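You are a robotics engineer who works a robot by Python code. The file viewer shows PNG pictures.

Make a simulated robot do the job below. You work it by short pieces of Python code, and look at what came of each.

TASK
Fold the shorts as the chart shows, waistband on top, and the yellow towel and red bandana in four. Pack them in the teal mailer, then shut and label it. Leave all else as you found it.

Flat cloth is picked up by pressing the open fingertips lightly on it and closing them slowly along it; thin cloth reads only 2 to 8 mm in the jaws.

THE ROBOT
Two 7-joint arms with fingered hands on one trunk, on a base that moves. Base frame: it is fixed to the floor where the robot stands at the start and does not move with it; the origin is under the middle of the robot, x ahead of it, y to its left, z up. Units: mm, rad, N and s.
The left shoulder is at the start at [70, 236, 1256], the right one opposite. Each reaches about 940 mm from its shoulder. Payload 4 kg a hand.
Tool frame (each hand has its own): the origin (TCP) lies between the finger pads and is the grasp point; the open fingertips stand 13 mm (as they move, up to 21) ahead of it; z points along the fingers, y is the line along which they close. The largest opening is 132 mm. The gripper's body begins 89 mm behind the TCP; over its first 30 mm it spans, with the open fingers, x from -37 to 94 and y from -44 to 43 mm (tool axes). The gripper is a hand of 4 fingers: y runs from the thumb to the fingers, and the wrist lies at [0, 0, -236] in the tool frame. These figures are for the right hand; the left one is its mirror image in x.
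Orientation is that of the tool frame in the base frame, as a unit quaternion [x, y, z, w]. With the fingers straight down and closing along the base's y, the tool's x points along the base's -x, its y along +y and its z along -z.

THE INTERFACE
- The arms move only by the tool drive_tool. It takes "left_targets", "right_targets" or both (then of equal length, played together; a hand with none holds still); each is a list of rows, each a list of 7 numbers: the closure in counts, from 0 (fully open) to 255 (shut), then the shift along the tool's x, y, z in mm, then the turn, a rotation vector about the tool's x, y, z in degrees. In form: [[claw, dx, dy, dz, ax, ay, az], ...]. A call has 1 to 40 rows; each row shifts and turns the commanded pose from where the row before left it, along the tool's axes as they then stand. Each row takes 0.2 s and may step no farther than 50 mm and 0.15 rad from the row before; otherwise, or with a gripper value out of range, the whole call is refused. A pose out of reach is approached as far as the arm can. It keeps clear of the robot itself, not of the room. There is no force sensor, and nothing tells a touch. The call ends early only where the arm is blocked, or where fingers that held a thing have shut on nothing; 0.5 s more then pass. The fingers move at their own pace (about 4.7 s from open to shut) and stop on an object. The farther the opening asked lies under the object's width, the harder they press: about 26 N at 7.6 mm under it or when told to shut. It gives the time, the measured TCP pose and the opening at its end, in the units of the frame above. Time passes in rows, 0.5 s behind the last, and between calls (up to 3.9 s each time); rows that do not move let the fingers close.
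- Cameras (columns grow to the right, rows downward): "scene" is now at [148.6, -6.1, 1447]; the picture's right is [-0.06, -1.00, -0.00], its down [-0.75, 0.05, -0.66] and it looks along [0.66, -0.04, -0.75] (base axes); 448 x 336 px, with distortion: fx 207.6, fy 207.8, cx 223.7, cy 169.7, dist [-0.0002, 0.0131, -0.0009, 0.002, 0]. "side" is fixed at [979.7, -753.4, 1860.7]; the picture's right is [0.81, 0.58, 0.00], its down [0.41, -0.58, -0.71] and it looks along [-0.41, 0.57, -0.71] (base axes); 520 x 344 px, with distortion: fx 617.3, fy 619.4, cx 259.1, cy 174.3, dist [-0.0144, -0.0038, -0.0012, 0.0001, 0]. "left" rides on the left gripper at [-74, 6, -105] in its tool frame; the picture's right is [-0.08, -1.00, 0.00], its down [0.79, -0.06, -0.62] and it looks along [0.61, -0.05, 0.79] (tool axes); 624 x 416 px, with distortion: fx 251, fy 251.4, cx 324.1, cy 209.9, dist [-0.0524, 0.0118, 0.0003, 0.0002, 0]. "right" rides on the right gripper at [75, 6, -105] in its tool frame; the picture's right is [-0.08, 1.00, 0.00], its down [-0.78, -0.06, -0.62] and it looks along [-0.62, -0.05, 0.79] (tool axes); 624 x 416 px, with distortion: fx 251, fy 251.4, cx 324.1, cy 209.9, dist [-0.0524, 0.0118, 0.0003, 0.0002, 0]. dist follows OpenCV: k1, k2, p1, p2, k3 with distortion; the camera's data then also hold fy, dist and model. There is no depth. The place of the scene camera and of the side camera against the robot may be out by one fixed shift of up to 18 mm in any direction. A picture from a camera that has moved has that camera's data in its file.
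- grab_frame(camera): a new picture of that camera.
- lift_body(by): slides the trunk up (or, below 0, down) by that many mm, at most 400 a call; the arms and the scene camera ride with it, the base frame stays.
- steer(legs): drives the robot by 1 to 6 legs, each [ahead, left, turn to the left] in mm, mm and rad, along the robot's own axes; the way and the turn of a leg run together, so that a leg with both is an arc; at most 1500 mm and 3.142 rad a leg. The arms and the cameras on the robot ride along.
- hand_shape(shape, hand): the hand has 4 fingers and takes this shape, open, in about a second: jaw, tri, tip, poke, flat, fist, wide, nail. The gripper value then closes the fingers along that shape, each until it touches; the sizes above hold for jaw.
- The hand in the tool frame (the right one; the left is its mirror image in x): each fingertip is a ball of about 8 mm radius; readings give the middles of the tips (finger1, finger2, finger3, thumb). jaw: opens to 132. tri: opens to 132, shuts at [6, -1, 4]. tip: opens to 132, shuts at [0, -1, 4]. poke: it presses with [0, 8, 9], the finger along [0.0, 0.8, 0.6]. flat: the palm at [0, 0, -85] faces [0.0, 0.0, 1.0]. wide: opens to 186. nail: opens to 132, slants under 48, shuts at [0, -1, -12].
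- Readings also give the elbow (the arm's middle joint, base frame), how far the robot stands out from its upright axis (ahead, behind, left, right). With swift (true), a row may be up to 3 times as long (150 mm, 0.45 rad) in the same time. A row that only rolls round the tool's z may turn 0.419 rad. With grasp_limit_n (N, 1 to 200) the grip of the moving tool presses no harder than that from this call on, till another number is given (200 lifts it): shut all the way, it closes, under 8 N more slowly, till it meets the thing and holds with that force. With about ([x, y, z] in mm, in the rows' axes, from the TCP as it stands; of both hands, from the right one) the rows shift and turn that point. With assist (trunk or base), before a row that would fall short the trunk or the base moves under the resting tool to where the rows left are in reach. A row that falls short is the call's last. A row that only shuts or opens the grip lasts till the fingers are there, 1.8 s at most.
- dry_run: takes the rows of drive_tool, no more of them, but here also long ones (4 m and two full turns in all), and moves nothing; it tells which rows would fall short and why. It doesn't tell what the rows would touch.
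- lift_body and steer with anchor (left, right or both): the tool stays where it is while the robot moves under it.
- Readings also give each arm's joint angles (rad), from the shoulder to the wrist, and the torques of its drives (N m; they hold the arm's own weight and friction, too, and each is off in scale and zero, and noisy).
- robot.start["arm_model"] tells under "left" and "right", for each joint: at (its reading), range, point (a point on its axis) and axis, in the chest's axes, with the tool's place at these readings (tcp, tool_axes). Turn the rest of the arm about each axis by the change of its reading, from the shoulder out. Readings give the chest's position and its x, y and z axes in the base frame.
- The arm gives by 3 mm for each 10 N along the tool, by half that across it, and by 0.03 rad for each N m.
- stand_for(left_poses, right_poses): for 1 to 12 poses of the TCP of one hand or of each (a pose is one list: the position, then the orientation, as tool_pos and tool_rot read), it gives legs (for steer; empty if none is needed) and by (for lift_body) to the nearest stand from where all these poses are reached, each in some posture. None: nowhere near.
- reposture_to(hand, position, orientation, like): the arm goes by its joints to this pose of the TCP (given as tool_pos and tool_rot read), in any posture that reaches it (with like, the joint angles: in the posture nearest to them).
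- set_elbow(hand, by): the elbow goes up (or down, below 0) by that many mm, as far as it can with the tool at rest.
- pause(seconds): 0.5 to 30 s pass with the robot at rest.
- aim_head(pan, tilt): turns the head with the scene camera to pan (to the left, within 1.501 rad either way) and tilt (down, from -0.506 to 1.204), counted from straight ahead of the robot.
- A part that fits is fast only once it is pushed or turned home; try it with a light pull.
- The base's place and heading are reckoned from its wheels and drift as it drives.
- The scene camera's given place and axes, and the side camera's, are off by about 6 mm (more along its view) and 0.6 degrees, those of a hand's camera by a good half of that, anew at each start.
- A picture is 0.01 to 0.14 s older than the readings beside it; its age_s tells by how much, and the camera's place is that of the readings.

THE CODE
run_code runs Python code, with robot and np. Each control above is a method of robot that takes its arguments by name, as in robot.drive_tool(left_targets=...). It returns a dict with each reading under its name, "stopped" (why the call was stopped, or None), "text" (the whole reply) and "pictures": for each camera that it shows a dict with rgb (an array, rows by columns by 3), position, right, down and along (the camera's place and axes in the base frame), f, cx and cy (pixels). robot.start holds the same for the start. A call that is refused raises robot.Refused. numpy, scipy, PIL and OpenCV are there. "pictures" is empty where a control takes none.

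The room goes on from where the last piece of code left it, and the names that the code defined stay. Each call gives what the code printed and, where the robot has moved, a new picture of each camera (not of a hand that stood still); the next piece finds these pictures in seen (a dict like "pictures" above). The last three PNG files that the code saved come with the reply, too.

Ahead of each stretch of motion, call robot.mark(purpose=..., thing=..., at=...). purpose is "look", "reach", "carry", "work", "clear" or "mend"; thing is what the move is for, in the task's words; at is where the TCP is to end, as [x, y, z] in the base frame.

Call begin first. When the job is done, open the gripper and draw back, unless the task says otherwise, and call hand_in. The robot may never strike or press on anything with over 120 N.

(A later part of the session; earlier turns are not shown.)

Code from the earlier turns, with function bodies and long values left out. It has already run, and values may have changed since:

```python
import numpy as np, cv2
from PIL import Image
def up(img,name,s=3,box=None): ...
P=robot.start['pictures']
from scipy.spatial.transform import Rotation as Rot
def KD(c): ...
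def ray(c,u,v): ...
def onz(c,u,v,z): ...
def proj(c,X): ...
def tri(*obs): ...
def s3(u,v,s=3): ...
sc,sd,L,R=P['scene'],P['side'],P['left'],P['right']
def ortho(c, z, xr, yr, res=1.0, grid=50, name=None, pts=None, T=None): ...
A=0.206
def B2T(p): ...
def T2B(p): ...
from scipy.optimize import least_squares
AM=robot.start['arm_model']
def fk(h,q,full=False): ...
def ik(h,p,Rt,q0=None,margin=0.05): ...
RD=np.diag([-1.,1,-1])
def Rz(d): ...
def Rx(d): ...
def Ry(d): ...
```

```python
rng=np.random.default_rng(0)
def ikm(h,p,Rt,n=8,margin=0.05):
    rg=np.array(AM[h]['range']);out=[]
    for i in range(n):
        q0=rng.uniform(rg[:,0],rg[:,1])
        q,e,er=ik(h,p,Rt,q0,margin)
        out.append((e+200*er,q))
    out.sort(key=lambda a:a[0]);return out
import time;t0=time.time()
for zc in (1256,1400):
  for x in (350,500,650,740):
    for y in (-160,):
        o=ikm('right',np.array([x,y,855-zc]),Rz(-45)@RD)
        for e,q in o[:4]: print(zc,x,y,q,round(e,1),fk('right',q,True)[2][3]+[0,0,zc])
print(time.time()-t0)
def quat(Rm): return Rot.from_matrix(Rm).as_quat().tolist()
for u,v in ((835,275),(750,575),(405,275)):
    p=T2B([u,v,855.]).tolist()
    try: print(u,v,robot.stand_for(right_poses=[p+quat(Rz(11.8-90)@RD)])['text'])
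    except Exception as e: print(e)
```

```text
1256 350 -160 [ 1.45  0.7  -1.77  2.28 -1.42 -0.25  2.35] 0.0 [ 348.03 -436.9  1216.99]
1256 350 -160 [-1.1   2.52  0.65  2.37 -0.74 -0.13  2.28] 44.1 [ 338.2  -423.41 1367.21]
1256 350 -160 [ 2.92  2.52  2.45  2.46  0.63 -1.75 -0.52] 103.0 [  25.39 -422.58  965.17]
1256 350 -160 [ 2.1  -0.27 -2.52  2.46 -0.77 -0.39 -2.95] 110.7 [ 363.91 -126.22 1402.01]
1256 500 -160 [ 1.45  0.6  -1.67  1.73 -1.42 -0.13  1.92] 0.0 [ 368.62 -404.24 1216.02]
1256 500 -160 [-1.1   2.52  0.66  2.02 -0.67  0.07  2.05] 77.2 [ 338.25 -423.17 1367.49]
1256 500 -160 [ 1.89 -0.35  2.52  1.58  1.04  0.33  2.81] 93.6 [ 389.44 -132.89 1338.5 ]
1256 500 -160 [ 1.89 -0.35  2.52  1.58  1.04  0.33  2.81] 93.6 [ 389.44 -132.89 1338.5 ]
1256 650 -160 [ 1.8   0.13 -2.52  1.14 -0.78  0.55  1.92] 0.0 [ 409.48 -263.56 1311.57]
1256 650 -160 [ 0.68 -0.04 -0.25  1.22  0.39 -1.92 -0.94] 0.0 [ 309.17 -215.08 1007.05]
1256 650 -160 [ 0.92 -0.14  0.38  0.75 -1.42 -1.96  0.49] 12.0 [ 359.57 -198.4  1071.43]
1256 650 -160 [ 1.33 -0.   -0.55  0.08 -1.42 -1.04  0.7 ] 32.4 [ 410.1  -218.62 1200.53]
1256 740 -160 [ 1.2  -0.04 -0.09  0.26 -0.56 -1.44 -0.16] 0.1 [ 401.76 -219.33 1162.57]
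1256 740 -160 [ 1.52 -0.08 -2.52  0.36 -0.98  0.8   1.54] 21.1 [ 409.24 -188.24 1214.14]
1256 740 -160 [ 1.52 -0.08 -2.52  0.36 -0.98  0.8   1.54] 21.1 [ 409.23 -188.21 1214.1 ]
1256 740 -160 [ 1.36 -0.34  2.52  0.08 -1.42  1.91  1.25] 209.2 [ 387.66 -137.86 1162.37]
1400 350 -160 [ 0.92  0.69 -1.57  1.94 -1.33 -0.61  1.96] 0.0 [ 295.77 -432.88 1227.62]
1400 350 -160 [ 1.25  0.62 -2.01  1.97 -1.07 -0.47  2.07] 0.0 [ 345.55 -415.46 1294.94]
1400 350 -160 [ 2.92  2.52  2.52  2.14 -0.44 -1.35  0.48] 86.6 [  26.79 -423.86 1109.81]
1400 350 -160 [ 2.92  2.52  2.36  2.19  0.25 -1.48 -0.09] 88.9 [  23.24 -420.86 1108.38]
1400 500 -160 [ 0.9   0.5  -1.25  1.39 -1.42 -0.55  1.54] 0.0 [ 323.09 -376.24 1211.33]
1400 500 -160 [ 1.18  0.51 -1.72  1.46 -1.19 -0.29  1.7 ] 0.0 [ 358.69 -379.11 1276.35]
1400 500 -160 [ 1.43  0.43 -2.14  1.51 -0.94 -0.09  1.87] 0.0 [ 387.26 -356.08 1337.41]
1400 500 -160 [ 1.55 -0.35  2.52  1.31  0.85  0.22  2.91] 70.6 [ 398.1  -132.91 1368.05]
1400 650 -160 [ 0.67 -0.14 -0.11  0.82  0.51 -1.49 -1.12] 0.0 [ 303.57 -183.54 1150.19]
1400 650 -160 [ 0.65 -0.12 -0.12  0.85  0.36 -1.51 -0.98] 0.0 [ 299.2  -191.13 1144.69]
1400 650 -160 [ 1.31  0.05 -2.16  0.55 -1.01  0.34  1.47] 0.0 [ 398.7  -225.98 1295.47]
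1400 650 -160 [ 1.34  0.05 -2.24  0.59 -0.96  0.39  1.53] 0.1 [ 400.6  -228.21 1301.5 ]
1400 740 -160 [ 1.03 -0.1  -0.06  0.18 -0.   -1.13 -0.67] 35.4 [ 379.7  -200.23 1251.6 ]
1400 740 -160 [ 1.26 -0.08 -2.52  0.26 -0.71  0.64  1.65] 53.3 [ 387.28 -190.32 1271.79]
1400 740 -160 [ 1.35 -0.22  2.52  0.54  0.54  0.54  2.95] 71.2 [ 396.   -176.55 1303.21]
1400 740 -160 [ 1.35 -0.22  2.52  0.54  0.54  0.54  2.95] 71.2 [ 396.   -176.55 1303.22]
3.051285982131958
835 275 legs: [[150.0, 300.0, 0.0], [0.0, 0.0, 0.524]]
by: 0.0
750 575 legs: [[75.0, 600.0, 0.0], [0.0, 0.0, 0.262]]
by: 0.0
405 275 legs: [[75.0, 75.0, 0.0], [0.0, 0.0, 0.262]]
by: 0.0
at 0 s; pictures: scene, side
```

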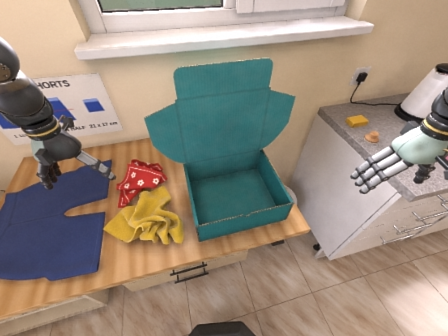

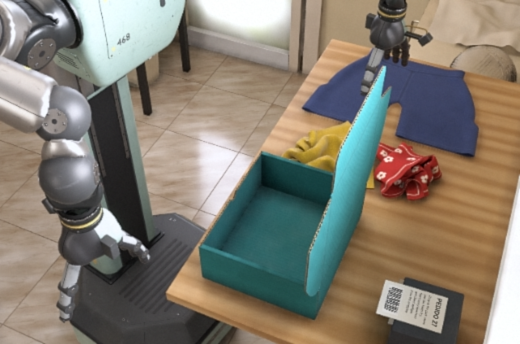

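```python
for n,uv in dict(cb=(778,175),cb2=(800,345),wall=(700,365)).items():
    print(n,B2T(onz(R,*s3(*uv,2),0)),B2T(onz(R,*s3(*uv,2),80)))
for n,uv in dict(ct=(822,208),ct2=(845,435),h1=(918,116),h2=(1033,86)).items():
    print(n,[B2T(onz(R,*s3(*uv,2),z)) for z in (200,300,400,500)])
X,e=tri((R,*s3(918,116,2)),(sc,*s3(850,727)));print(B2T(X),e)
X,e=tri((R,*s3(1033,86,2)),(sc,*s3(815,734)));print(B2T(X),e)
up(sc['rgb'],'a.png',5,(0,225,320,336))
for n,uv in dict(h1=(512,822),h2=(526,846),d=(395,873),d2=(368,852),c=(320,915),c2=(255,885)).items():
    print(n,[B2T(onz(sc,*s3(*uv),z)) for z in (0,200,400,600)])
```

```text
cb [ 562.33 -304.29    0.  ] [ 541.75 -317.72   80.  ]
cb2 [ 991.03 -304.71    0.  ] [ 940.8  -318.11   80.  ]
wall [ 978.52 -570.18    0.  ] [ 929.15 -565.22   80.  ]
ct [array([ 588.97, -267.7 ,  200.  ]), array([ 555.09, -291.83,  300.  ]), array([ 521.21, -315.96,  400.  ]), array([ 487.32, -340.08,  500.  ])]
ct2 [array([1150.6 , -256.66,  200.  ]), array([1057.99, -281.94,  300.  ]), array([ 965.38, -307.22,  400.  ]), array([ 872.77, -332.51,  500.  ])]
h1 [array([480.86, -98.11, 200.  ]), array([ 458.28, -139.97,  300.  ]), array([ 435.7 , -181.83,  400.  ]), array([ 413.12, -223.7 ,  500.  ])]
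h2 [array([484.89,  85.21, 200.  ]), array([461.89,  24.18, 300.  ]), array([438.89, -36.85, 400.  ]), array([415.89, -97.88, 500.  ])]
[ 368.4  -317.04  726.31] [6.3, 6.3]
[ 359.33 -260.07  767.9 ] [5.0, 5.0]
h1 [array([607.8 , 194.77,   0.  ]), array([543.72, 162.83, 200.  ]), array([479.65, 130.88, 400.  ]), array([415.57,  98.93, 600.  ])]
h2 [array([553.08, 171.  ,   0.  ]), array([496.57, 142.34, 200.  ]), array([440.06, 113.67, 400.  ]), array([383.54,  85.01, 600.  ])]
d [array([574.31, 435.26,   0.  ]), array([514.86, 370.07, 200.  ]), array([455.41, 304.88, 400.  ]), array([395.97, 239.7 , 600.  ])]
d2 [array([629.39, 490.48,   0.  ]), array([562.33, 417.66, 200.  ]), array([495.27, 344.84, 400.  ]), array([428.21, 272.02, 600.  ])]
c [array([538.77, 574.97,   0.  ]), array([484.24, 490.48, 200.  ]), array([429.7 , 405.98, 400.  ]), array([375.17, 321.48, 600.  ])]
c2 [array([628.56, 706.03,   0.  ]), array([561.62, 603.42, 200.  ]), array([494.67, 500.81, 400.  ]), array([427.72, 398.2 , 600.  ])]
at 0 s; pictures: a.png
```

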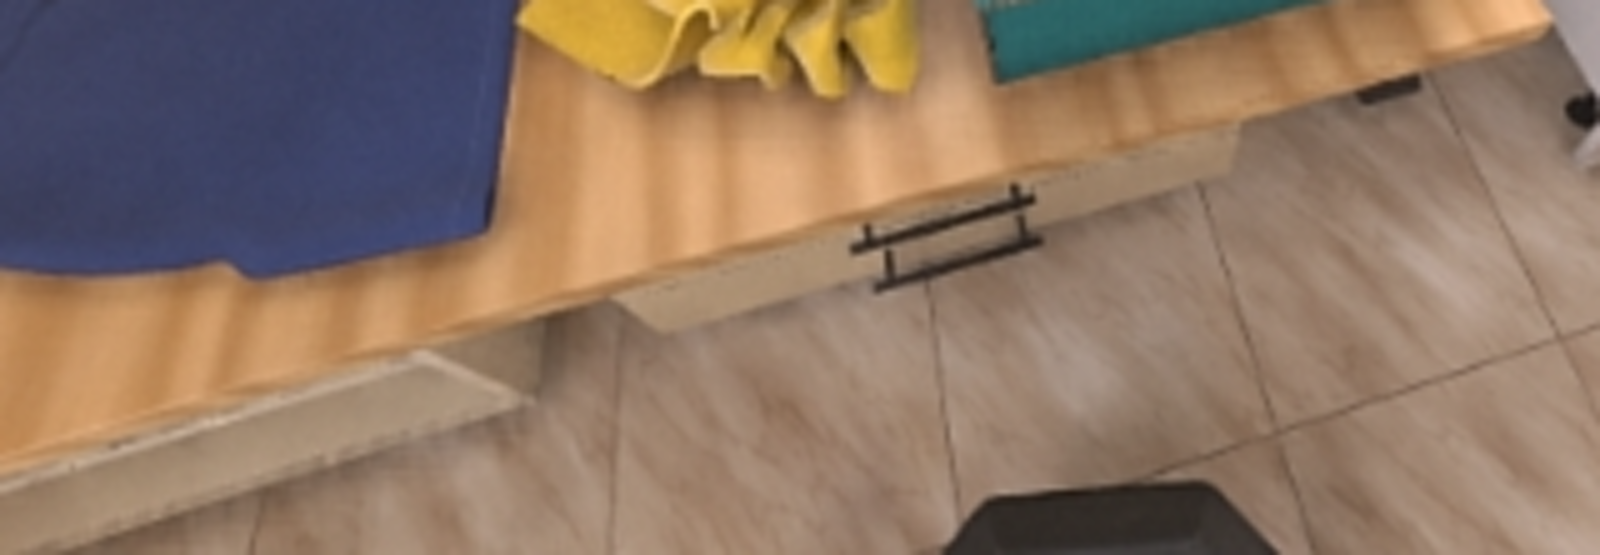

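```python
def natq(h): 
    return np.array([1.4,0.6,-1.7,1.7,-1.2,0.0,0.0])*(1 if h=='right' else 1)
# mirror check of the left arm
o=ikm('left',np.array([500,160,855-1300]),Rz(90)@RD,12)
for e,q in o[:6]: print('L',q,round(e,1),fk('left',q,True)[2][3])
o=ikm('right',np.array([500,-160,855-1300]),Rz(90)@RD,12)
for e,q in o[:6]: print('R',q,round(e,1),fk('right',q,True)[2][3])
for ub in (110,140,170):
  for zc in (1256,1330):
    s=''
    for (u,v,z) in ((825,285,855),(620,285,1000),(425,285,860)):
        q,e,er=ik('right',np.array([u-ub,v-420,z-zc]),Rz(90)@RD,natq('right'));s+=f' {q} {e:.0f}'
    print(ub,zc,s)
```

```text
L [ 1.62  0.5  -2.08  1.72 -1.08 -0.02 -0.38] 0.0 [383.84 379.88   2.21]
L [ 1.3   0.58 -1.59  1.65 -1.42 -0.24 -0.51] 0.0 [362.35 400.13 -82.94]
L [ 1.87  0.31 -2.51  1.77 -0.7   0.14 -0.19] 0.0 [394.99 323.92  76.46]
L [ 0.23  0.14 -0.41  1.81  0.61 -1.96  2.95] 24.6 [ 172.89  270.68 -329.85]
L [ 0.23  0.14 -0.41  1.81  0.61 -1.96  2.95] 24.6 [ 172.88  270.66 -329.85]
L [ 0.23  0.14 -0.41  1.81  0.61 -1.96  2.95] 24.6 [ 172.88  270.65 -329.85]
R [ 1.29  0.58 -1.59  1.65 -1.42 -0.24 -0.52] 0.0 [ 362.07 -399.99  -83.01]
R [ 1.67  0.48 -2.16  1.73 -1.02  0.01 -0.35] 0.0 [ 386.44 -372.56   16.32]
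R [ 1.29  0.58 -1.59  1.65 -1.42 -0.24 -0.52] 0.0 [ 362.07 -399.99  -83.01]
R [ 1.51  0.55 -1.91  1.69 -1.21 -0.1  -0.44] 0.0 [ 376.61 -391.59  -28.82]
R [ 0.23  0.14 -0.41  1.81  0.6  -1.96  2.95] 24.5 [ 172.78 -270.11 -329.78]
R [ 1.79 -0.35  2.52  1.51  0.99  0.28  0.47] 88.8 [ 396.32 -132.89   47.76]
110 1256  [ 1.53 -0.12 -2.52  0.38 -1.03  0.82 -0.79] 2 [ 1.88  0.52 -1.82  1.8  -1.42  0.24 -0.3 ] 0 [ 1.48  0.6  -1.82  2.37 -1.42 -0.26  0.19] 0
110 1330  [ 1.39 -0.12 -2.52  0.32 -0.9   0.74 -0.74] 7 [ 1.67  0.53 -1.76  1.76 -1.42  0.06 -0.34] 0 [ 1.33  0.59 -1.91  2.22 -1.3  -0.44  0.03] 0
140 1256  [ 1.59  0.02 -2.24  0.68 -1.13  0.52 -0.81] 0 [ 1.89  0.56 -1.81  1.93 -1.42  0.23 -0.22] 0 [ 1.48  0.57 -1.85  2.46 -1.42 -0.3   0.3 ] 0
140 1330  [ 1.49 -0.06 -2.52  0.59 -0.85  0.67 -0.62] 0 [ 1.67  0.56 -1.76  1.88 -1.42  0.04 -0.25] 0 [ 1.3   0.58 -1.93  2.29 -1.33 -0.5   0.12] 0
170 1256  [ 1.61  0.17 -2.07  0.93 -1.19  0.32 -0.75] 0 [ 1.89  0.59 -1.79  2.05 -1.42  0.22 -0.12] 0 [ 1.47  0.51 -1.88  2.46 -1.42 -0.27  0.37] 10
170 1330  [ 1.5   0.09 -2.21  0.8  -1.03  0.37 -0.73] 0 [ 1.67  0.59 -1.76  2.   -1.42  0.03 -0.16] 0 [ 1.28  0.55 -1.96  2.36 -1.35 -0.55  0.23] 0
at 0 s; pictures: none, as the robot has not moved
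```

```python
from scipy.spatial.transform import Slerp
from scipy.interpolate import PchipInterpolator
RA=Rz(np.degrees(A))
last=robot.start
CMD={h:dict(p=np.array(last[h+'_tool_pos'],float),R=Rot.from_quat(last[h+'_tool_rot']).as_matrix(),g=0.) for h in ('left','right')}
def meas(h,r=None):
    r=r or last
    return B2T(r[h+'_tool_pos']),RA.T@Rot.from_quat(r[h+'_tool_rot']).as_matrix()
def sync(h):
    CMD[h]['p']=np.array(last[h+'_tool_pos'],float);CMD[h]['R']=Rot.from_quat(last[h+'_tool_rot']).as_matrix()
def cur(h): return B2T(CMD[h]['p']),RA.T@CMD[h]['R'],CMD[h]['g']
def G(w): return float(np.clip(255*(1-w/132),0,255))
def torows(h,poses):
    p,Rm=CMD[h]['p'],CMD[h]['R'];rows=[]
    for pt,Rt,g in poses:
        pb=T2B(pt);Rb=RA@Rt
        rows.append([float(round(g))]+(Rm.T@(pb-p)).tolist()+np.degrees(Rot.from_matrix(Rm.T@Rb).as_rotvec()).tolist())
        p,Rm=pb,Rb
    return rows
def path(h,keys,smooth=True):
    # keys: (n rows, pos|None, R|None, g|None) in the table frame; smooth monotone spline through them
    p,Rm,g=cur(h);ts=[0];ps=[p];Rs=[Rm];gs=[g]
    for n,a,b,c in keys:
        ts.append(ts[-1]+n);ps.append(ps[-1] if a is None else np.array(a,float));Rs.append(Rs[-1] if b is None else b);gs.append(gs[-1] if c is None else c)
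    tt=np.arange(1,ts[-1]+1);ps=np.array(ps)
    if smooth and len(ts)>2: pp=PchipInterpolator(ts,ps)(tt)
    else: pp=np.stack([np.interp(tt,ts,ps[:,i]) for i in range(3)],1)
    RR=Slerp(ts,Rot.from_matrix(np.array(Rs)))(tt).as_matrix();gg=np.interp(tt,ts,gs)
    return [(pp[i],RR[i],gg[i]) for i in range(len(tt))]
def tips(h,r=None):
    r=r or last;p,Rm=meas(h,r);return p+np.array(r[h+'_fingertips'])@Rm.T
def status(hs=('left','right')):
    print('t',last['t'],'stopped',last['stopped'],'base',last['robot x, y, heading'],'chest z',last['chest position'][2])
    for h in hs:
        p,Rm=meas(h);c,Rc,g=cur(h)
        print(h,'p',p,'err',p-c,'rot err deg',np.degrees(Rot.from_matrix(Rm@Rc.T).as_rotvec()),'w',last[h+'_gripper_width'],'g',g)
        print('   tips',np.array(last[h+'_fingertips']).tolist(),'q',last[h+'_joint angles'],'elbow',B2T(last[h+'_elbow']))
def go(left=None,right=None,dry=False,quiet=False,**kw):
    global last
    D={h:v for h,v in (('left',left),('right',right)) if v is not None}
    n=max(len(v) for v in D.values())
    D={h:v+[v[-1]]*(n-len(v)) for h,v in D.items()}
    rows={h:torows(h,v) for h,v in D.items()}
    for h,r in rows.items():
        a=np.array(r);m1=np.linalg.norm(a[:,1:4],axis=1).max();m2=np.linalg.norm(a[:,4:],axis=1).max()
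        if dry: print(h,n,'rows, max step',round(m1,1),round(m2,1))
    args={h+'_targets':r for h,r in rows.items()}
    if dry:
        r=robot.dry_run(**args,**{k:v for k,v in kw.items() if k in('swift',)});print(r['text']);return r
    last=robot.drive_tool(**args,**kw)
    for h,v in D.items():
        CMD[h]['p']=T2B(v[-1][0]);CMD[h]['R']=RA@v[-1][1];CMD[h]['g']=float(round(v[-1][2]))
    if last['stopped']: print('STOPPED',last['text'])
    if not quiet: status(tuple(D))
    return last
R90=Rz(90)@RD
def rel(p): return B2T(p)
_=go(left=path('left',[(12,rel([450,200,1000]),RA.T@R90,0),(8,rel([605,145,855]),None,0),(10,rel([350,145,860]),None,0)]),
     right=path('right',[(12,rel([450,-200,1000]),RA.T@R90,0),(8,rel([680,-140,855]),None,0),(10,rel([290,-140,860]),None,0)]),dry=True)
```

```text
left 30 rows, max step 48.1 7.5
right 30 rows, max step 73.1 7.5
left hand would fall short: row 15, 16, 17, 18, 19, 20, 21, 22, 23, 24, 25, 26, 27, 28, 29, 30 (row 15: joint 1, 2 at its end (1 is at the shoulder); short by 5.0 mm and 0.0 rad; another posture of the arm reaches the last pose; with assist the robot looks for a place from which the rows are in reach)
right hand would fall short: row 15, 16, 17, 18, 19, 20, 21, 22, 23, 24, 25, 26, 27, 28, 29, 30 (row 15: joint 1, 2 at its end (1 is at the shoulder); short by 22.0 mm and 0.0 rad; another posture of the arm reaches the last pose; with assist the robot looks for a place from which the rows are in reach)
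left fingertips at the last pose, as now bent (base frame): [[275.0, 168.0, 855.0], [275.0, 145.0, 855.0], [275.0, 122.0, 855.0], [425.0, 145.0, 857.0]]
right fingertips at the last pose, as now bent (base frame): [[215.0, -163.0, 856.0], [215.0, -140.0, 856.0], [215.0, -117.0, 856.0], [364.0, -140.0, 857.0]]
at 0 s; pictures: scene, side
```

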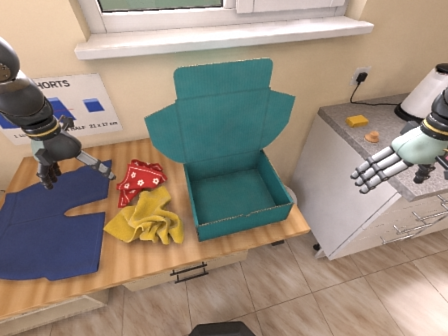

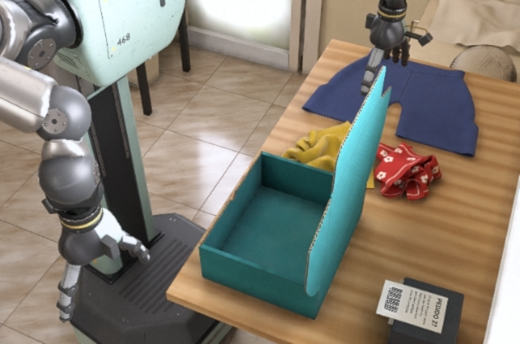

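```python
QN={}
for h,sg in (('left',1),('right',-1)):
    tgt=np.array([390,sg*270,1060-1256.])
    q,e,er=ik(h,tgt,R90,np.array([1.65,0.55,-2.0,2.0,-1.15,-0.1,-0.2]));QN[h]=q;print(h,q,e)
    q0=np.array(last[h+'_joint angles'])
    for s in np.linspace(0,1,7):
        a,b,pts=fk(h,q0+(q-q0)*s,True);print('  ',B2T(a+[4,0,1256]),b[:,2],B2T(pts[3]+[4,0,1256]))
print('mug',B2T(onz(R,25,300,1000)),'counter corner',tri((R,157,159),(sc,*s3(1226,600))))
```

```text
left [ 2.34  0.98 -2.07  2.31 -1.42  0.41 -0.31] 0.001507923284241288
   [ 578.1   238.67 1021.79] [-0.  0. -1.] [ 359.06  410.21 1416.1 ]
   [ 542.72  371.67 1063.77] [ 0.08 -0.01 -1.  ] [ 254.06  490.12 1423.63]
   [ 492.73  385.69 1035.45] [ 0.13 -0.2  -0.97] [ 189.98  541.71 1359.05]
   [ 471.77  301.9  1004.02] [ 0.12 -0.41 -0.9 ] [ 198.62  554.76 1279.54]
   [ 456.65  197.01 1008.45] [ 0.02 -0.49 -0.87] [ 262.26  533.42 1247.58]
   [ 438.11  146.92 1028.74] [-0.06 -0.34 -0.94] [ 326.56  492.88 1292.56]
   [ 440.9  183.7 1060. ] [ 0.  0. -1.] [ 334.67  450.6  1395.78]
right [ 2.34  0.98 -2.07  2.31 -1.42  0.41 -0.32] 0.0015134179791178896
   [ 334.11 -519.83 1054.04] [-0.   -0.01 -1.  ] [  57.2  -525.27 1460.32]
   [ 282.25 -539.76 1044.83] [ 0.08  0.15 -0.99] [ -35.69 -552.64 1410.12]
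   [ 279.07 -490.99 1012.92] [ 0.11  0.35 -0.93] [ -66.67 -574.09 1330.49]
   [ 306.97 -408.42 1000.28] [ 0.07  0.49 -0.87] [ -33.55 -589.01 1266.87]
   [ 328.74 -333.99 1010.76] [-0.03  0.5  -0.87] [  36.95 -593.01 1254.65]
   [ 333.25 -306.46 1028.87] [-0.07  0.32 -0.95] [ 102.84 -580.27 1303.69]
   [ 330.44 -344.88 1060.  ] [ 0.  0. -1.] [ 125.9  -546.57 1395.77]
mug [ 411.67 -913.9  1000.  ] counter corner (array([ 521.45, -705.63,  803.88]), [10.8, 10.8])
at 0 s; pictures: none, as the robot has not moved
```

```python
for h,sg in (('right',-1),('left',1)):
    tgt=np.array([385,sg*245,1045.])
    q,e,er=ik(h,tgt-[4,0,1256],R90,np.array([1.9,0.6,-2.2,2.1,-1.1,0.1,-0.2]),margin=0.15);print(q,e)
    robot.mark(purpose='reach',thing='shorts',at=tgt.tolist())
    last=robot.reposture_to(hand=h,position=tgt.tolist(),orientation=quat(R90),like=q.tolist())
    sync(h)
status()
def leg_to(u,v,head=A):
    x,y,th=last['robot x, y, heading'];d=T2B([u,v,0.])[:2]-[x,y]
    d=np.array([[np.cos(th),np.sin(th)],[-np.sin(th),np.cos(th)]])@d;t=head-th
    if abs(t)>1e-4:
        M=np.array([[np.sin(t)/t,-(1-np.cos(t))/t],[(1-np.cos(t))/t,np.sin(t)/t]]);d=np.linalg.solve(M,d)
    return [float(d[0]),float(d[1]),float(t)]
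print(leg_to(145,425))
```

```text
[ 2.34  0.91 -2.12  2.36 -1.32  0.38 -0.2 ] 0.07258400915774466
[ 2.34  0.91 -2.12  2.36 -1.32  0.38 -0.2 ] 0.07031690216760203
t 15.1 stopped None base [-0.2, 0.4, 0.001] chest z 1256.5
left p [ 427.09  161.15 1045.5 ] err [0. 0. 0.] rot err deg [0. 0. 0.] w 131.9 g 0.0
   tips [[-23.1, 74.0, 5.0], [0.1, 74.2, 4.0], [22.4, 73.7, 4.5], [-0.6, -77.0, 3.8]] q [2.431, 0.887, -2.218, 2.377, -1.244, 0.396, -0.192] elbow [ 334.75  429.61 1426.1 ]
right p [ 326.98 -318.42 1044.7 ] err [ 0.26  0.25 -0.4 ] rot err deg [0. 0. 0.] w 131.9 g 0.0
   tips [[22.9, 73.7, 4.4], [0.6, 74.4, 4.2], [-23.1, 73.6, 4.9], [-0.1, -75.6, 4.3]] q [2.431, 0.883, -2.222, 2.375, -1.243, 0.396, -0.187] elbow [ 136.01 -526.86 1425.9 ]
[101.08722180235934, 437.9538147751399, 0.205]
at 15 s; pictures: scene, right, left, side
```

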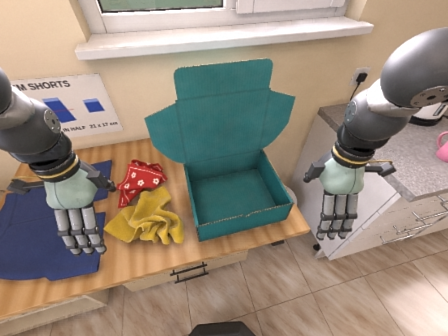

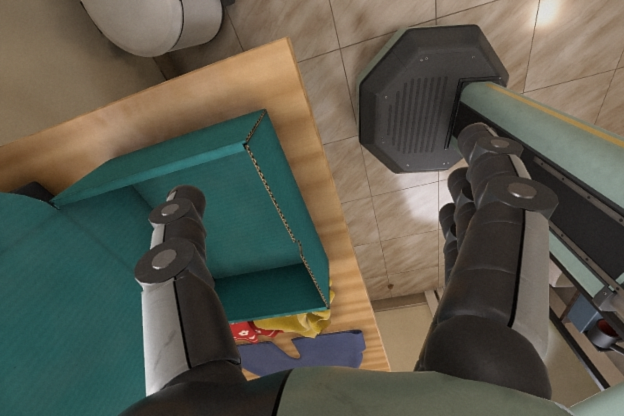

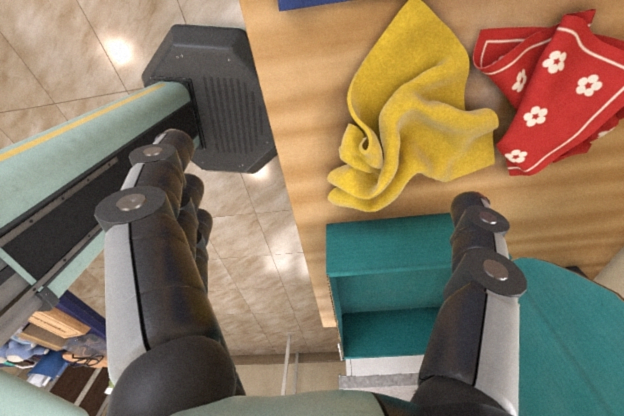

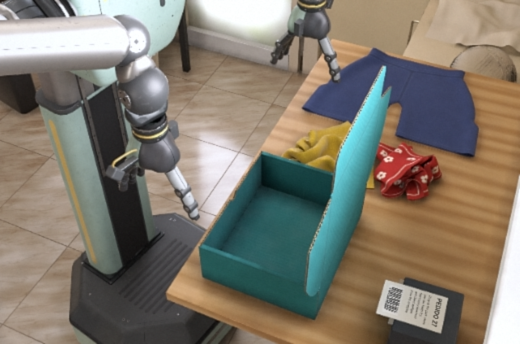

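```python
HIST=[('start',P),('repost',dict(seen))]
def ride(call):
    # a base or trunk move: the commanded poses ride along
    global last
    last=call()
    for h in ('left','right'): sync(h)
    if last['stopped']: print('STOPPED',last['text'])
robot.mark(purpose='reach',thing='shorts',at=T2B([530,180,1045.]).tolist())
ride(lambda: robot.steer(legs=[leg_to(145,425)]))
status();print(B2T([*last['robot x, y, heading'][:2],0]))
def snap(cams=('scene',),tag=''):
    D={}
    for c in cams:
        D[c]=robot.grab_frame(camera=c)['pictures'][c]
    HIST.append((tag,D));return D
S=snap(('scene','side','left','right'),'afterdrive')
up(S['scene']['rgb'],'a.png',3)
up(S['scene']['rgb'],'b.png',7,(110,40,300,150))
```

```text
t 18.0 stopped None base [57.5, 445.7, 0.212] chest z 1256.9
left p [ 534.14  668.07 1046.1 ] err [0. 0. 0.] rot err deg [0. 0. 0.] w 131.9 g 0.0
   tips [[-23.1, 74.0, 5.0], [0.1, 74.2, 4.0], [22.4, 73.7, 4.5], [-0.6, -77.0, 3.8]] q [2.431, 0.887, -2.218, 2.375, -1.244, 0.396, -0.192] elbow [ 390.11  913.52 1426.3 ]
right p [ 533.69  178.   1044.5 ] err [0. 0. 0.] rot err deg [0. 0. 0.] w 131.9 g 0.0
   tips [[22.9, 73.7, 4.4], [0.6, 74.4, 4.2], [-23.1, 73.6, 4.9], [-0.1, -75.6, 4.3]] q [2.431, 0.883, -2.222, 2.375, -1.243, 0.396, -0.185] elbow [ 389.37  -62.87 1426.1 ]
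[147.45 424.52   0.  ]
at 18 s; pictures: scene, right, left, side, a.png, b.png
```

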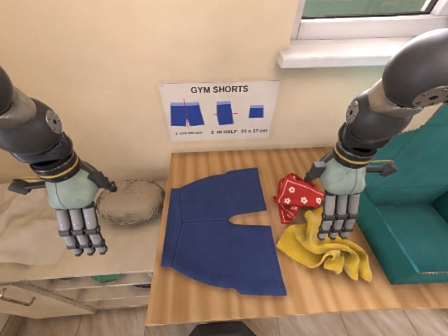

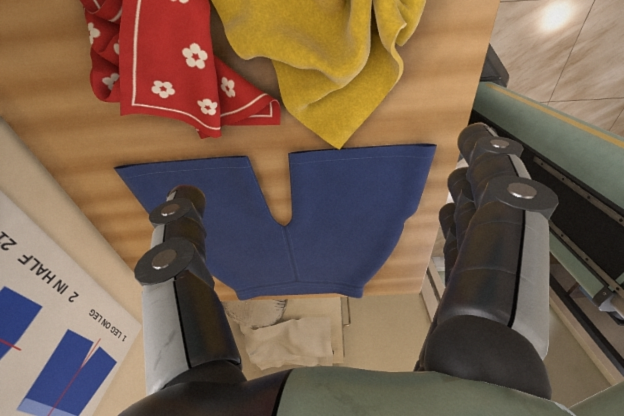

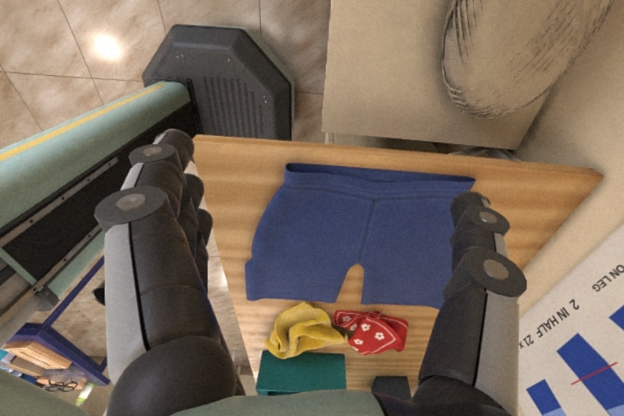

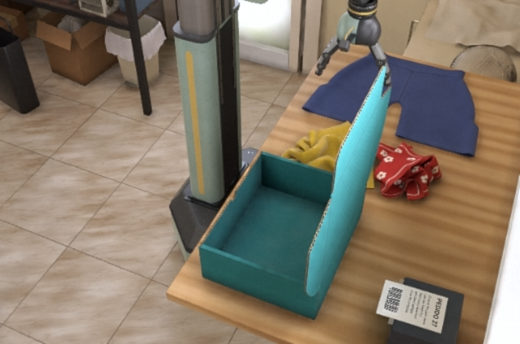

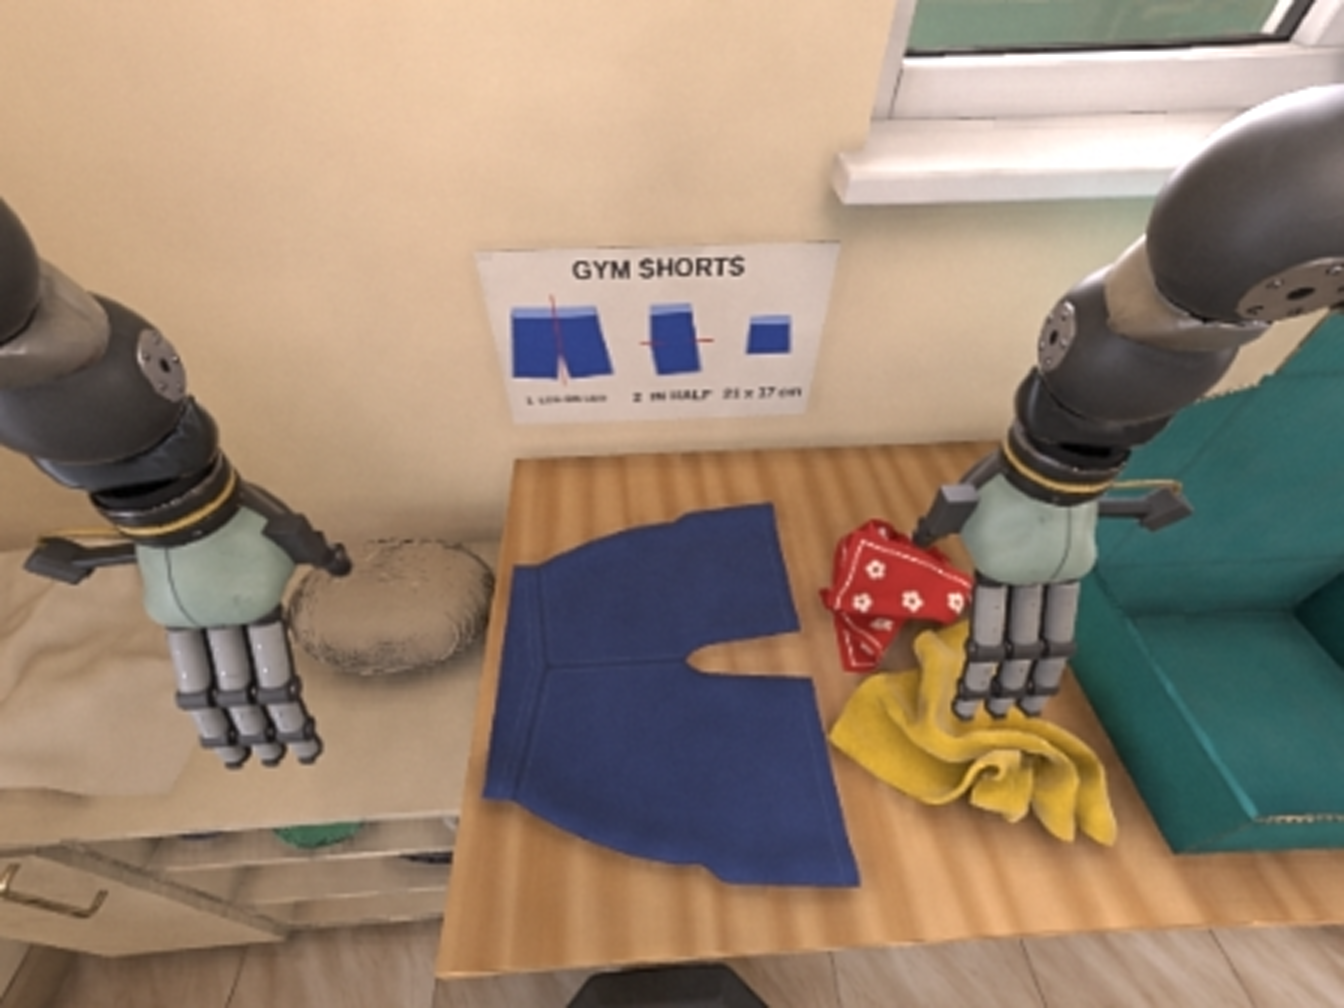

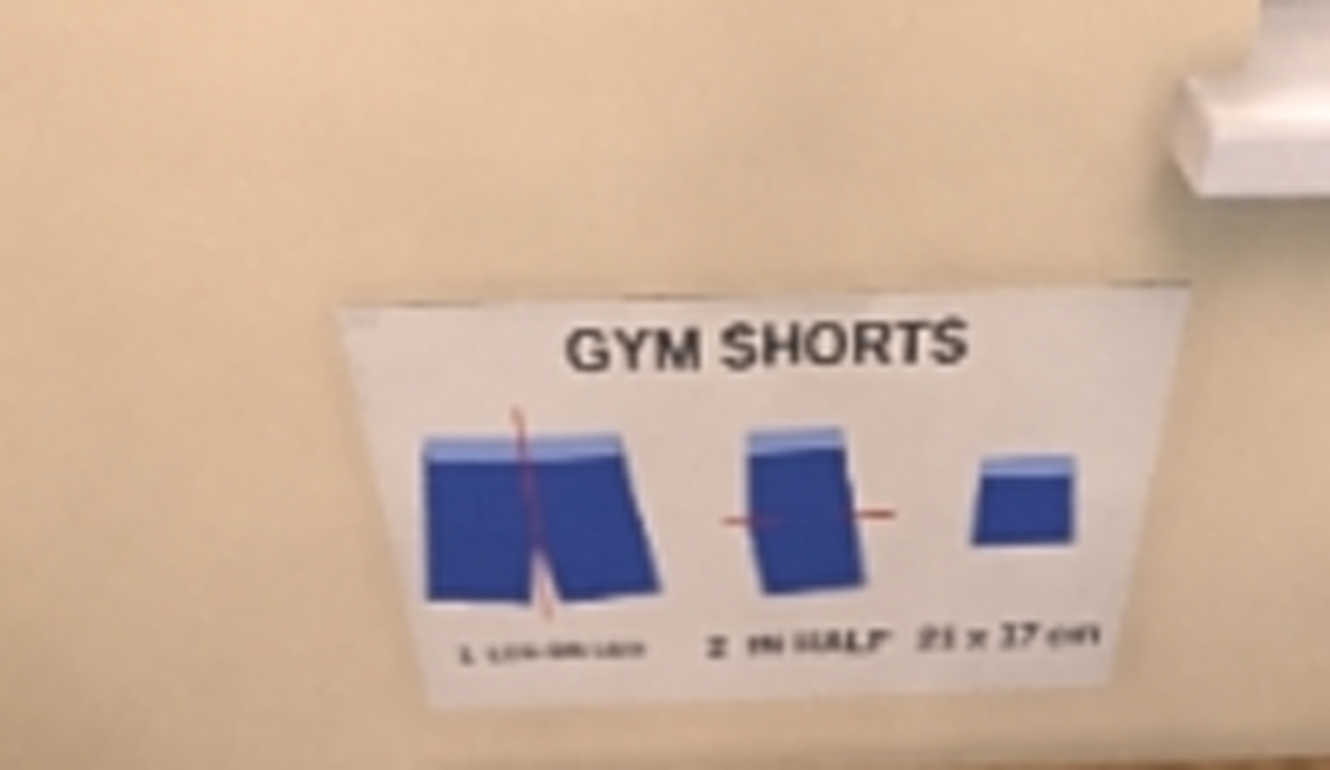

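```python
def wall(c,name):
    return ortho(c,0,(850,1150),(230,640),res=0.5,grid=0,T=lambda Q:T2B(np.stack([np.full(len(Q),958.),Q[:,1],Q[:,0]],1)))
Image.fromarray(np.hstack([wall(S['scene'],0),wall(S['left'],0)])).save('a.png')
def top(c,z=842,ur=(340,900),vr=(0,640),res=0.8,grid=50,name=None,pts=None): return ortho(c,z,ur,vr,res,grid,name,pts,T=T2B)
Image.fromarray(np.hstack([top(S['left']),top(S['right'])])).save('b.png')
top(S['scene'],name='c.png')
l,r,s=S['left'],S['right'],S['scene']
for n,o in dict(hemnear=((l,246,300),(r,437,145),(s,*s3(859,885))),waistnear=((l,286,164),(r,361,297),(s,*s3(484,797))),waistfar=((l,475,178),(r,240,299),(s,*s3(514,565))),crotch=((l,358,263),(r,284,225),(s,*s3(687,660))),tcorner=((l,196,134),(s,*s3(438,972))),tc2=((l,603,174),(s,*s3(515,459)))).items():
    X,e=tri(*o);X2,e2=tri(*o[:2]);print(n,B2T(X),e,B2T(X2),e2)
```

```text
hemnear [395.87 250.41 848.73] [1.0, 5.5, 5.8] [393.66 246.37 848.06] [1.7, 1.7]
waistnear [488.21 579.88 847.9 ] [1.6, 2.1, 1.5] [487.78 581.08 847.87] [1.6, 1.6]
waistfar [754.21 579.26 843.75] [3.4, 4.8, 1.5] [753.73 578.81 843.26] [4.1, 4.1]
crotch [618.68 378.65 837.51] [2.6, 4.3, 3.4] [617.92 375.84 837.04] [2.8, 2.8]
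tcorner [364.07 604.51 822.16] [0.8, 0.8] [364.07 604.51 822.16] [0.8, 0.8]
tc2 [946.56 599.8  841.89] [2.3, 2.3] [946.56 599.8  841.89] [2.3, 2.3]
at 18 s; pictures: a.png, b.png, c.png
```

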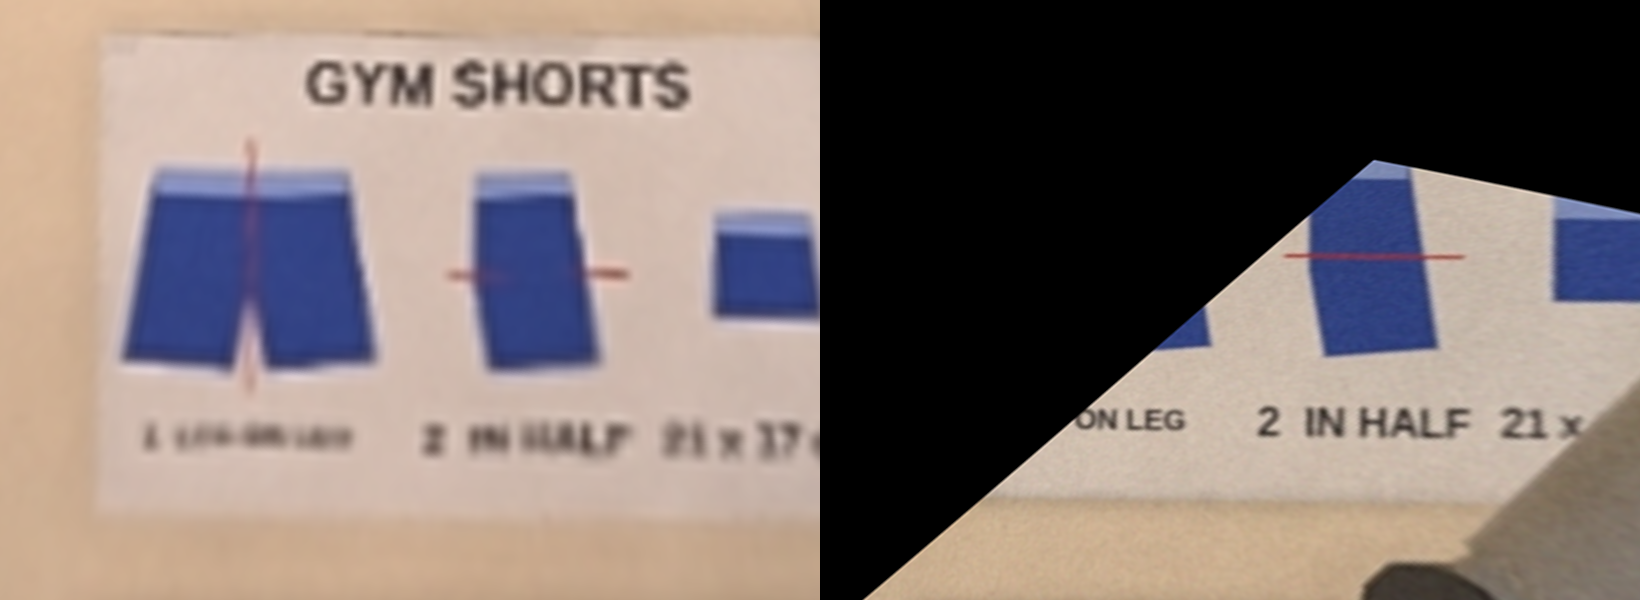

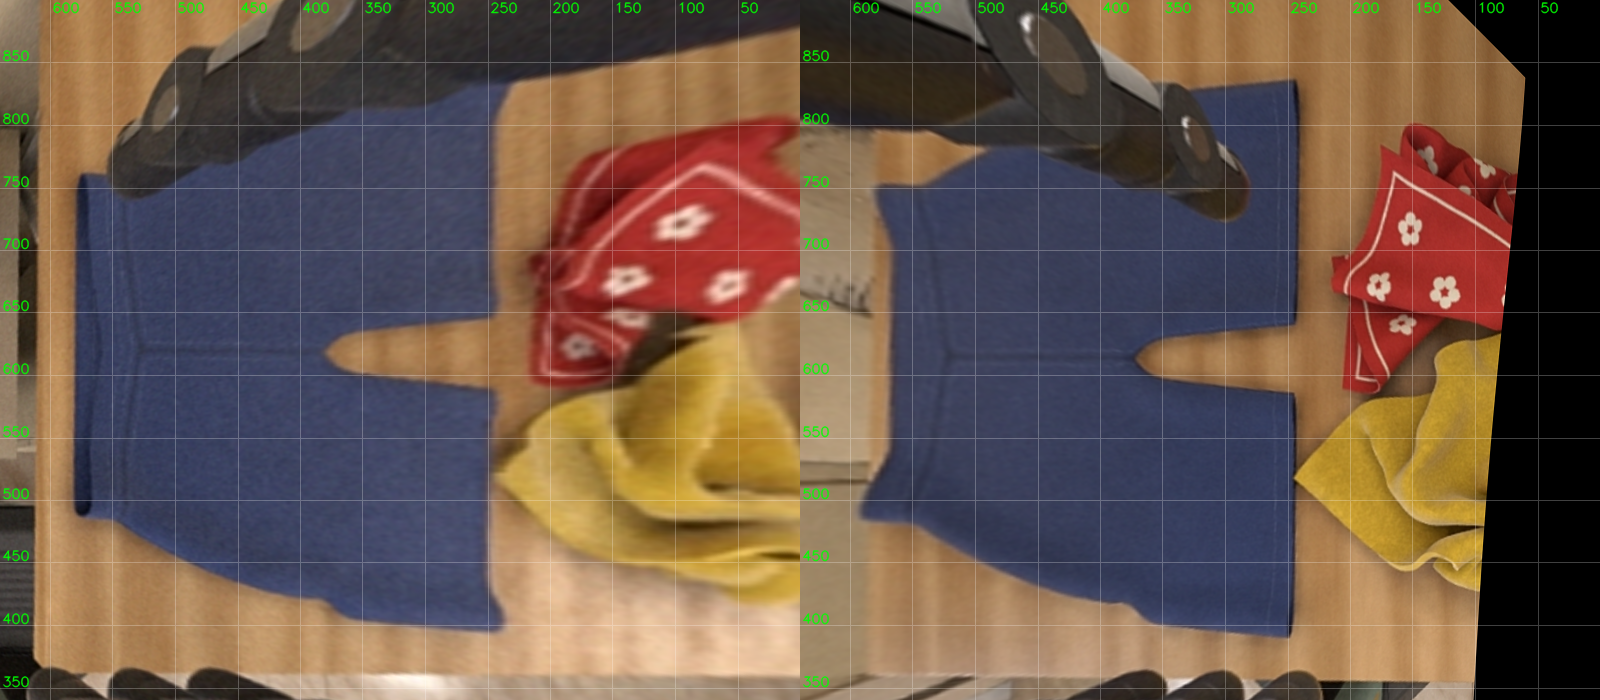

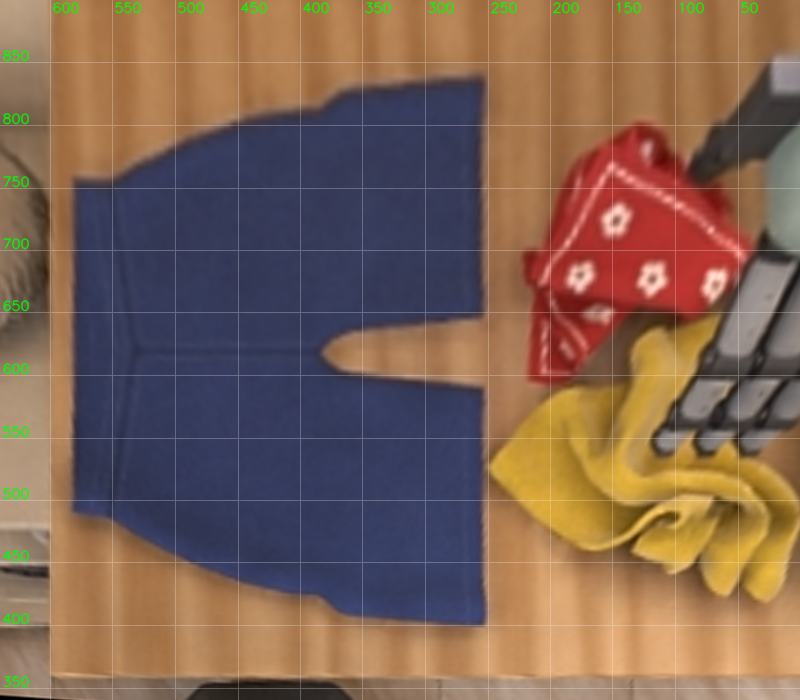

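```python
for a,b in (((223,150),(835,155)),((237,178),(843,203))):
    X,e=tri((sc,*s3(*a)),(s,*s3(*b)));print('sill',B2T(X),e)
pl=path('left',[(5,[660,590,975],R90,G(70)),(5,[740,552,885],R90,G(40))])
pr=path('right',[(5,[700,255,975],R90,G(70)),(5,[818,280,885],R90,G(40))])
_=go(left=pl+[(np.array([740,552,855.]),R90,G(40))],right=pr+[(np.array([818,280,855.]),R90,G(40))],dry=True)
```

```text
sill [ 939.12  220.76 1217.82] [6.3, 6.3]
sill [ 910.77  213.05 1192.86] [1.3, 1.3]
left 11 rows, max step 37.0 0.1
right 11 rows, max step 44.0 0.1
every row is in reach
left fingertips at the last pose, as now bent (base frame): [[535.0, 701.0, 849.0], [539.0, 678.0, 849.0], [544.0, 656.0, 849.0], [686.0, 709.0, 850.0]]
right fingertips at the last pose, as now bent (base frame): [[676.0, 406.0, 851.0], [671.0, 428.0, 851.0], [667.0, 451.0, 851.0], [817.0, 459.0, 852.0]]
at 18 s; pictures: scene, side
```

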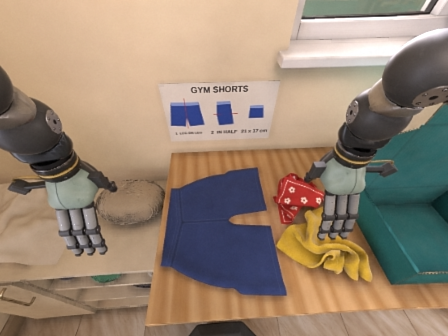

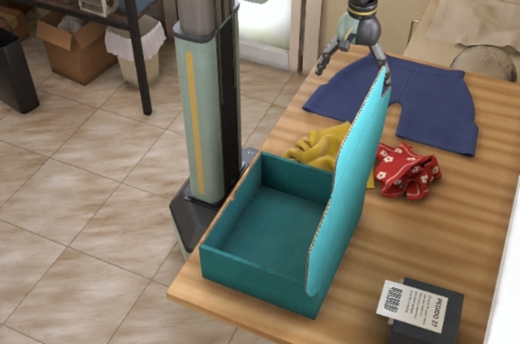

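```python
def mark(purpose,thing,at): robot.mark(purpose=purpose,thing=thing,at=[float(round(a,1)) for a in T2B(at)])
mark('reach','shorts',[818,280,860.])
pl=path('left',[(7,[660,590,975],R90,G(88)),(8,[740,552,882],R90,G(40))])
pr=path('right',[(7,[700,255,975],R90,G(88)),(8,[818,280,882],R90,G(40))])
go(left=pl,right=pr)
S1=snap(('scene','left','right'),'pre1')
Image.fromarray(np.hstack([top(S1['left'],ur=(650,880),vr=(430,640),res=0.35,grid=10*2,pts=tips('left')),top(S1['right'],ur=(650,880),vr=(200,410),res=0.35,grid=20,pts=tips('right'))])).save('a.png')
print(tips('left'),tips('right'))
```

```text
t 21.5 stopped None base [57.5, 445.9, 0.212] chest z 1256.1
left p [740.6  554.13 882.  ] err [0.6  2.13 0.  ] rot err deg [-0.16  0.02  0.22] w 41.9 g 178.0
   tips [[-23.3, 30.8, 5.2], [0.6, 30.7, 5.0], [23.4, 30.1, 5.0], [0.5, -29.2, 3.5]] q [1.829, 0.297, -2.217, 1.463, -1.025, 0.3, -0.396] elbow [ 552.65  737.55 1324.9 ]
right p [819.36 282.27 883.  ] err [1.36 2.27 1.  ] rot err deg [-0.16  0.02 -0.04] w 40.9 g 178.0
   tips [[23.4, 29.2, 5.5], [-0.5, 28.7, 5.2], [-22.9, 28.2, 4.2], [0.0, -27.3, 3.6]] q [1.721, 0.157, -2.204, 0.988, -1.121, 0.443, -0.682] elbow [ 564.54  159.91 1290.  ]
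[[709.71 577.3  876.74]
 [709.9  553.4  877.01]
 [710.59 530.6  877.07]
 [769.8  553.73 878.49]] [[790.15 258.87 877.57]
 [790.66 282.77 877.81]
 [791.17 305.18 878.74]
 [846.66 282.24 879.39]]
at 21 s; pictures: scene, right, left, side, a.png
```

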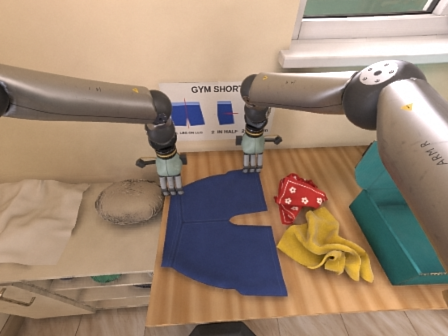

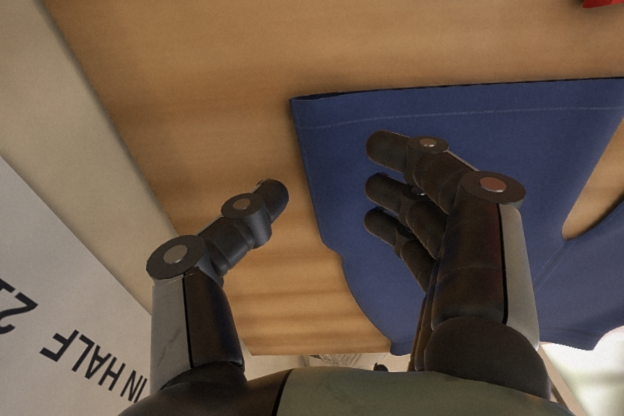

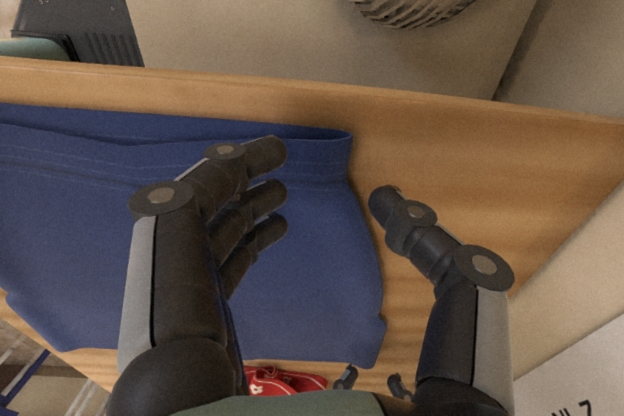

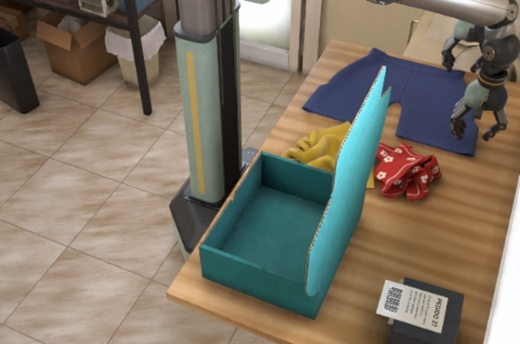

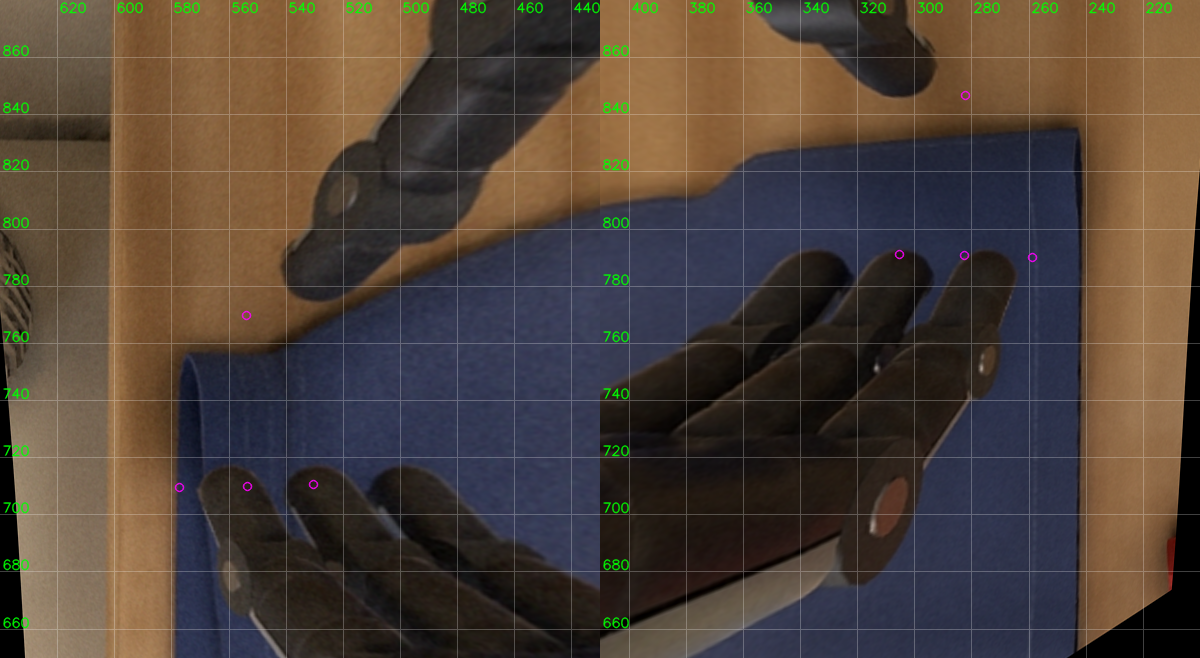

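```python
pl=path('left',[(2,[740,546,860],None,None),(2,[740,546,850],None,None)])
pr=path('right',[(2,[818,278,860],None,None),(2,[818,278,850],None,None)])
tq0={h:np.array(last[h+'_joint torques']) for h in ('left','right')}
go(left=pl,right=pr)
for h in tq0: print(tq0[h],last[h+'_joint torques'])
```

```text
t 22.7 stopped None base [57.4, 445.9, 0.212] chest z 1257.7
left p [740.57 547.6  854.5 ] err [0.57 1.6  4.5 ] rot err deg [-0.06  0.25  0.22] w 40.9 g 178.0
   tips [[-23.0, 27.9, 5.4], [0.4, 27.6, 6.0], [23.0, 28.0, 4.4], [0.5, -29.2, 3.5]] q [1.738, 0.279, -2.175, 1.395, -1.045, 0.253, -0.433] elbow [ 558.46  731.13 1297.1 ]
right p [819.05 280.29 853.9 ] err [1.05 2.29 3.9 ] rot err deg [-0.16  0.02 -0.04] w 40.9 g 178.0
   tips [[22.9, 27.6, 5.4], [-0.5, 28.0, 5.3], [-23.2, 28.7, 4.5], [0.4, -29.9, 2.9]] q [1.66, 0.138, -2.224, 0.932, -1.082, 0.435, -0.693] elbow [ 567.05  166.53 1269.  ]
[31.44 -0.59  8.43 -0.86 -0.01 -0.16  0.03] [25.1, -1.48, 6.02, -0.76, 0.24, -0.32, -0.13]
[24.53 -0.62  5.99 -4.43  0.07 -0.08 -0.07] [21.0, -1.24, 4.97, -3.18, 0.19, -0.13, -0.08]
at 23 s; pictures: scene, right, left, side
```

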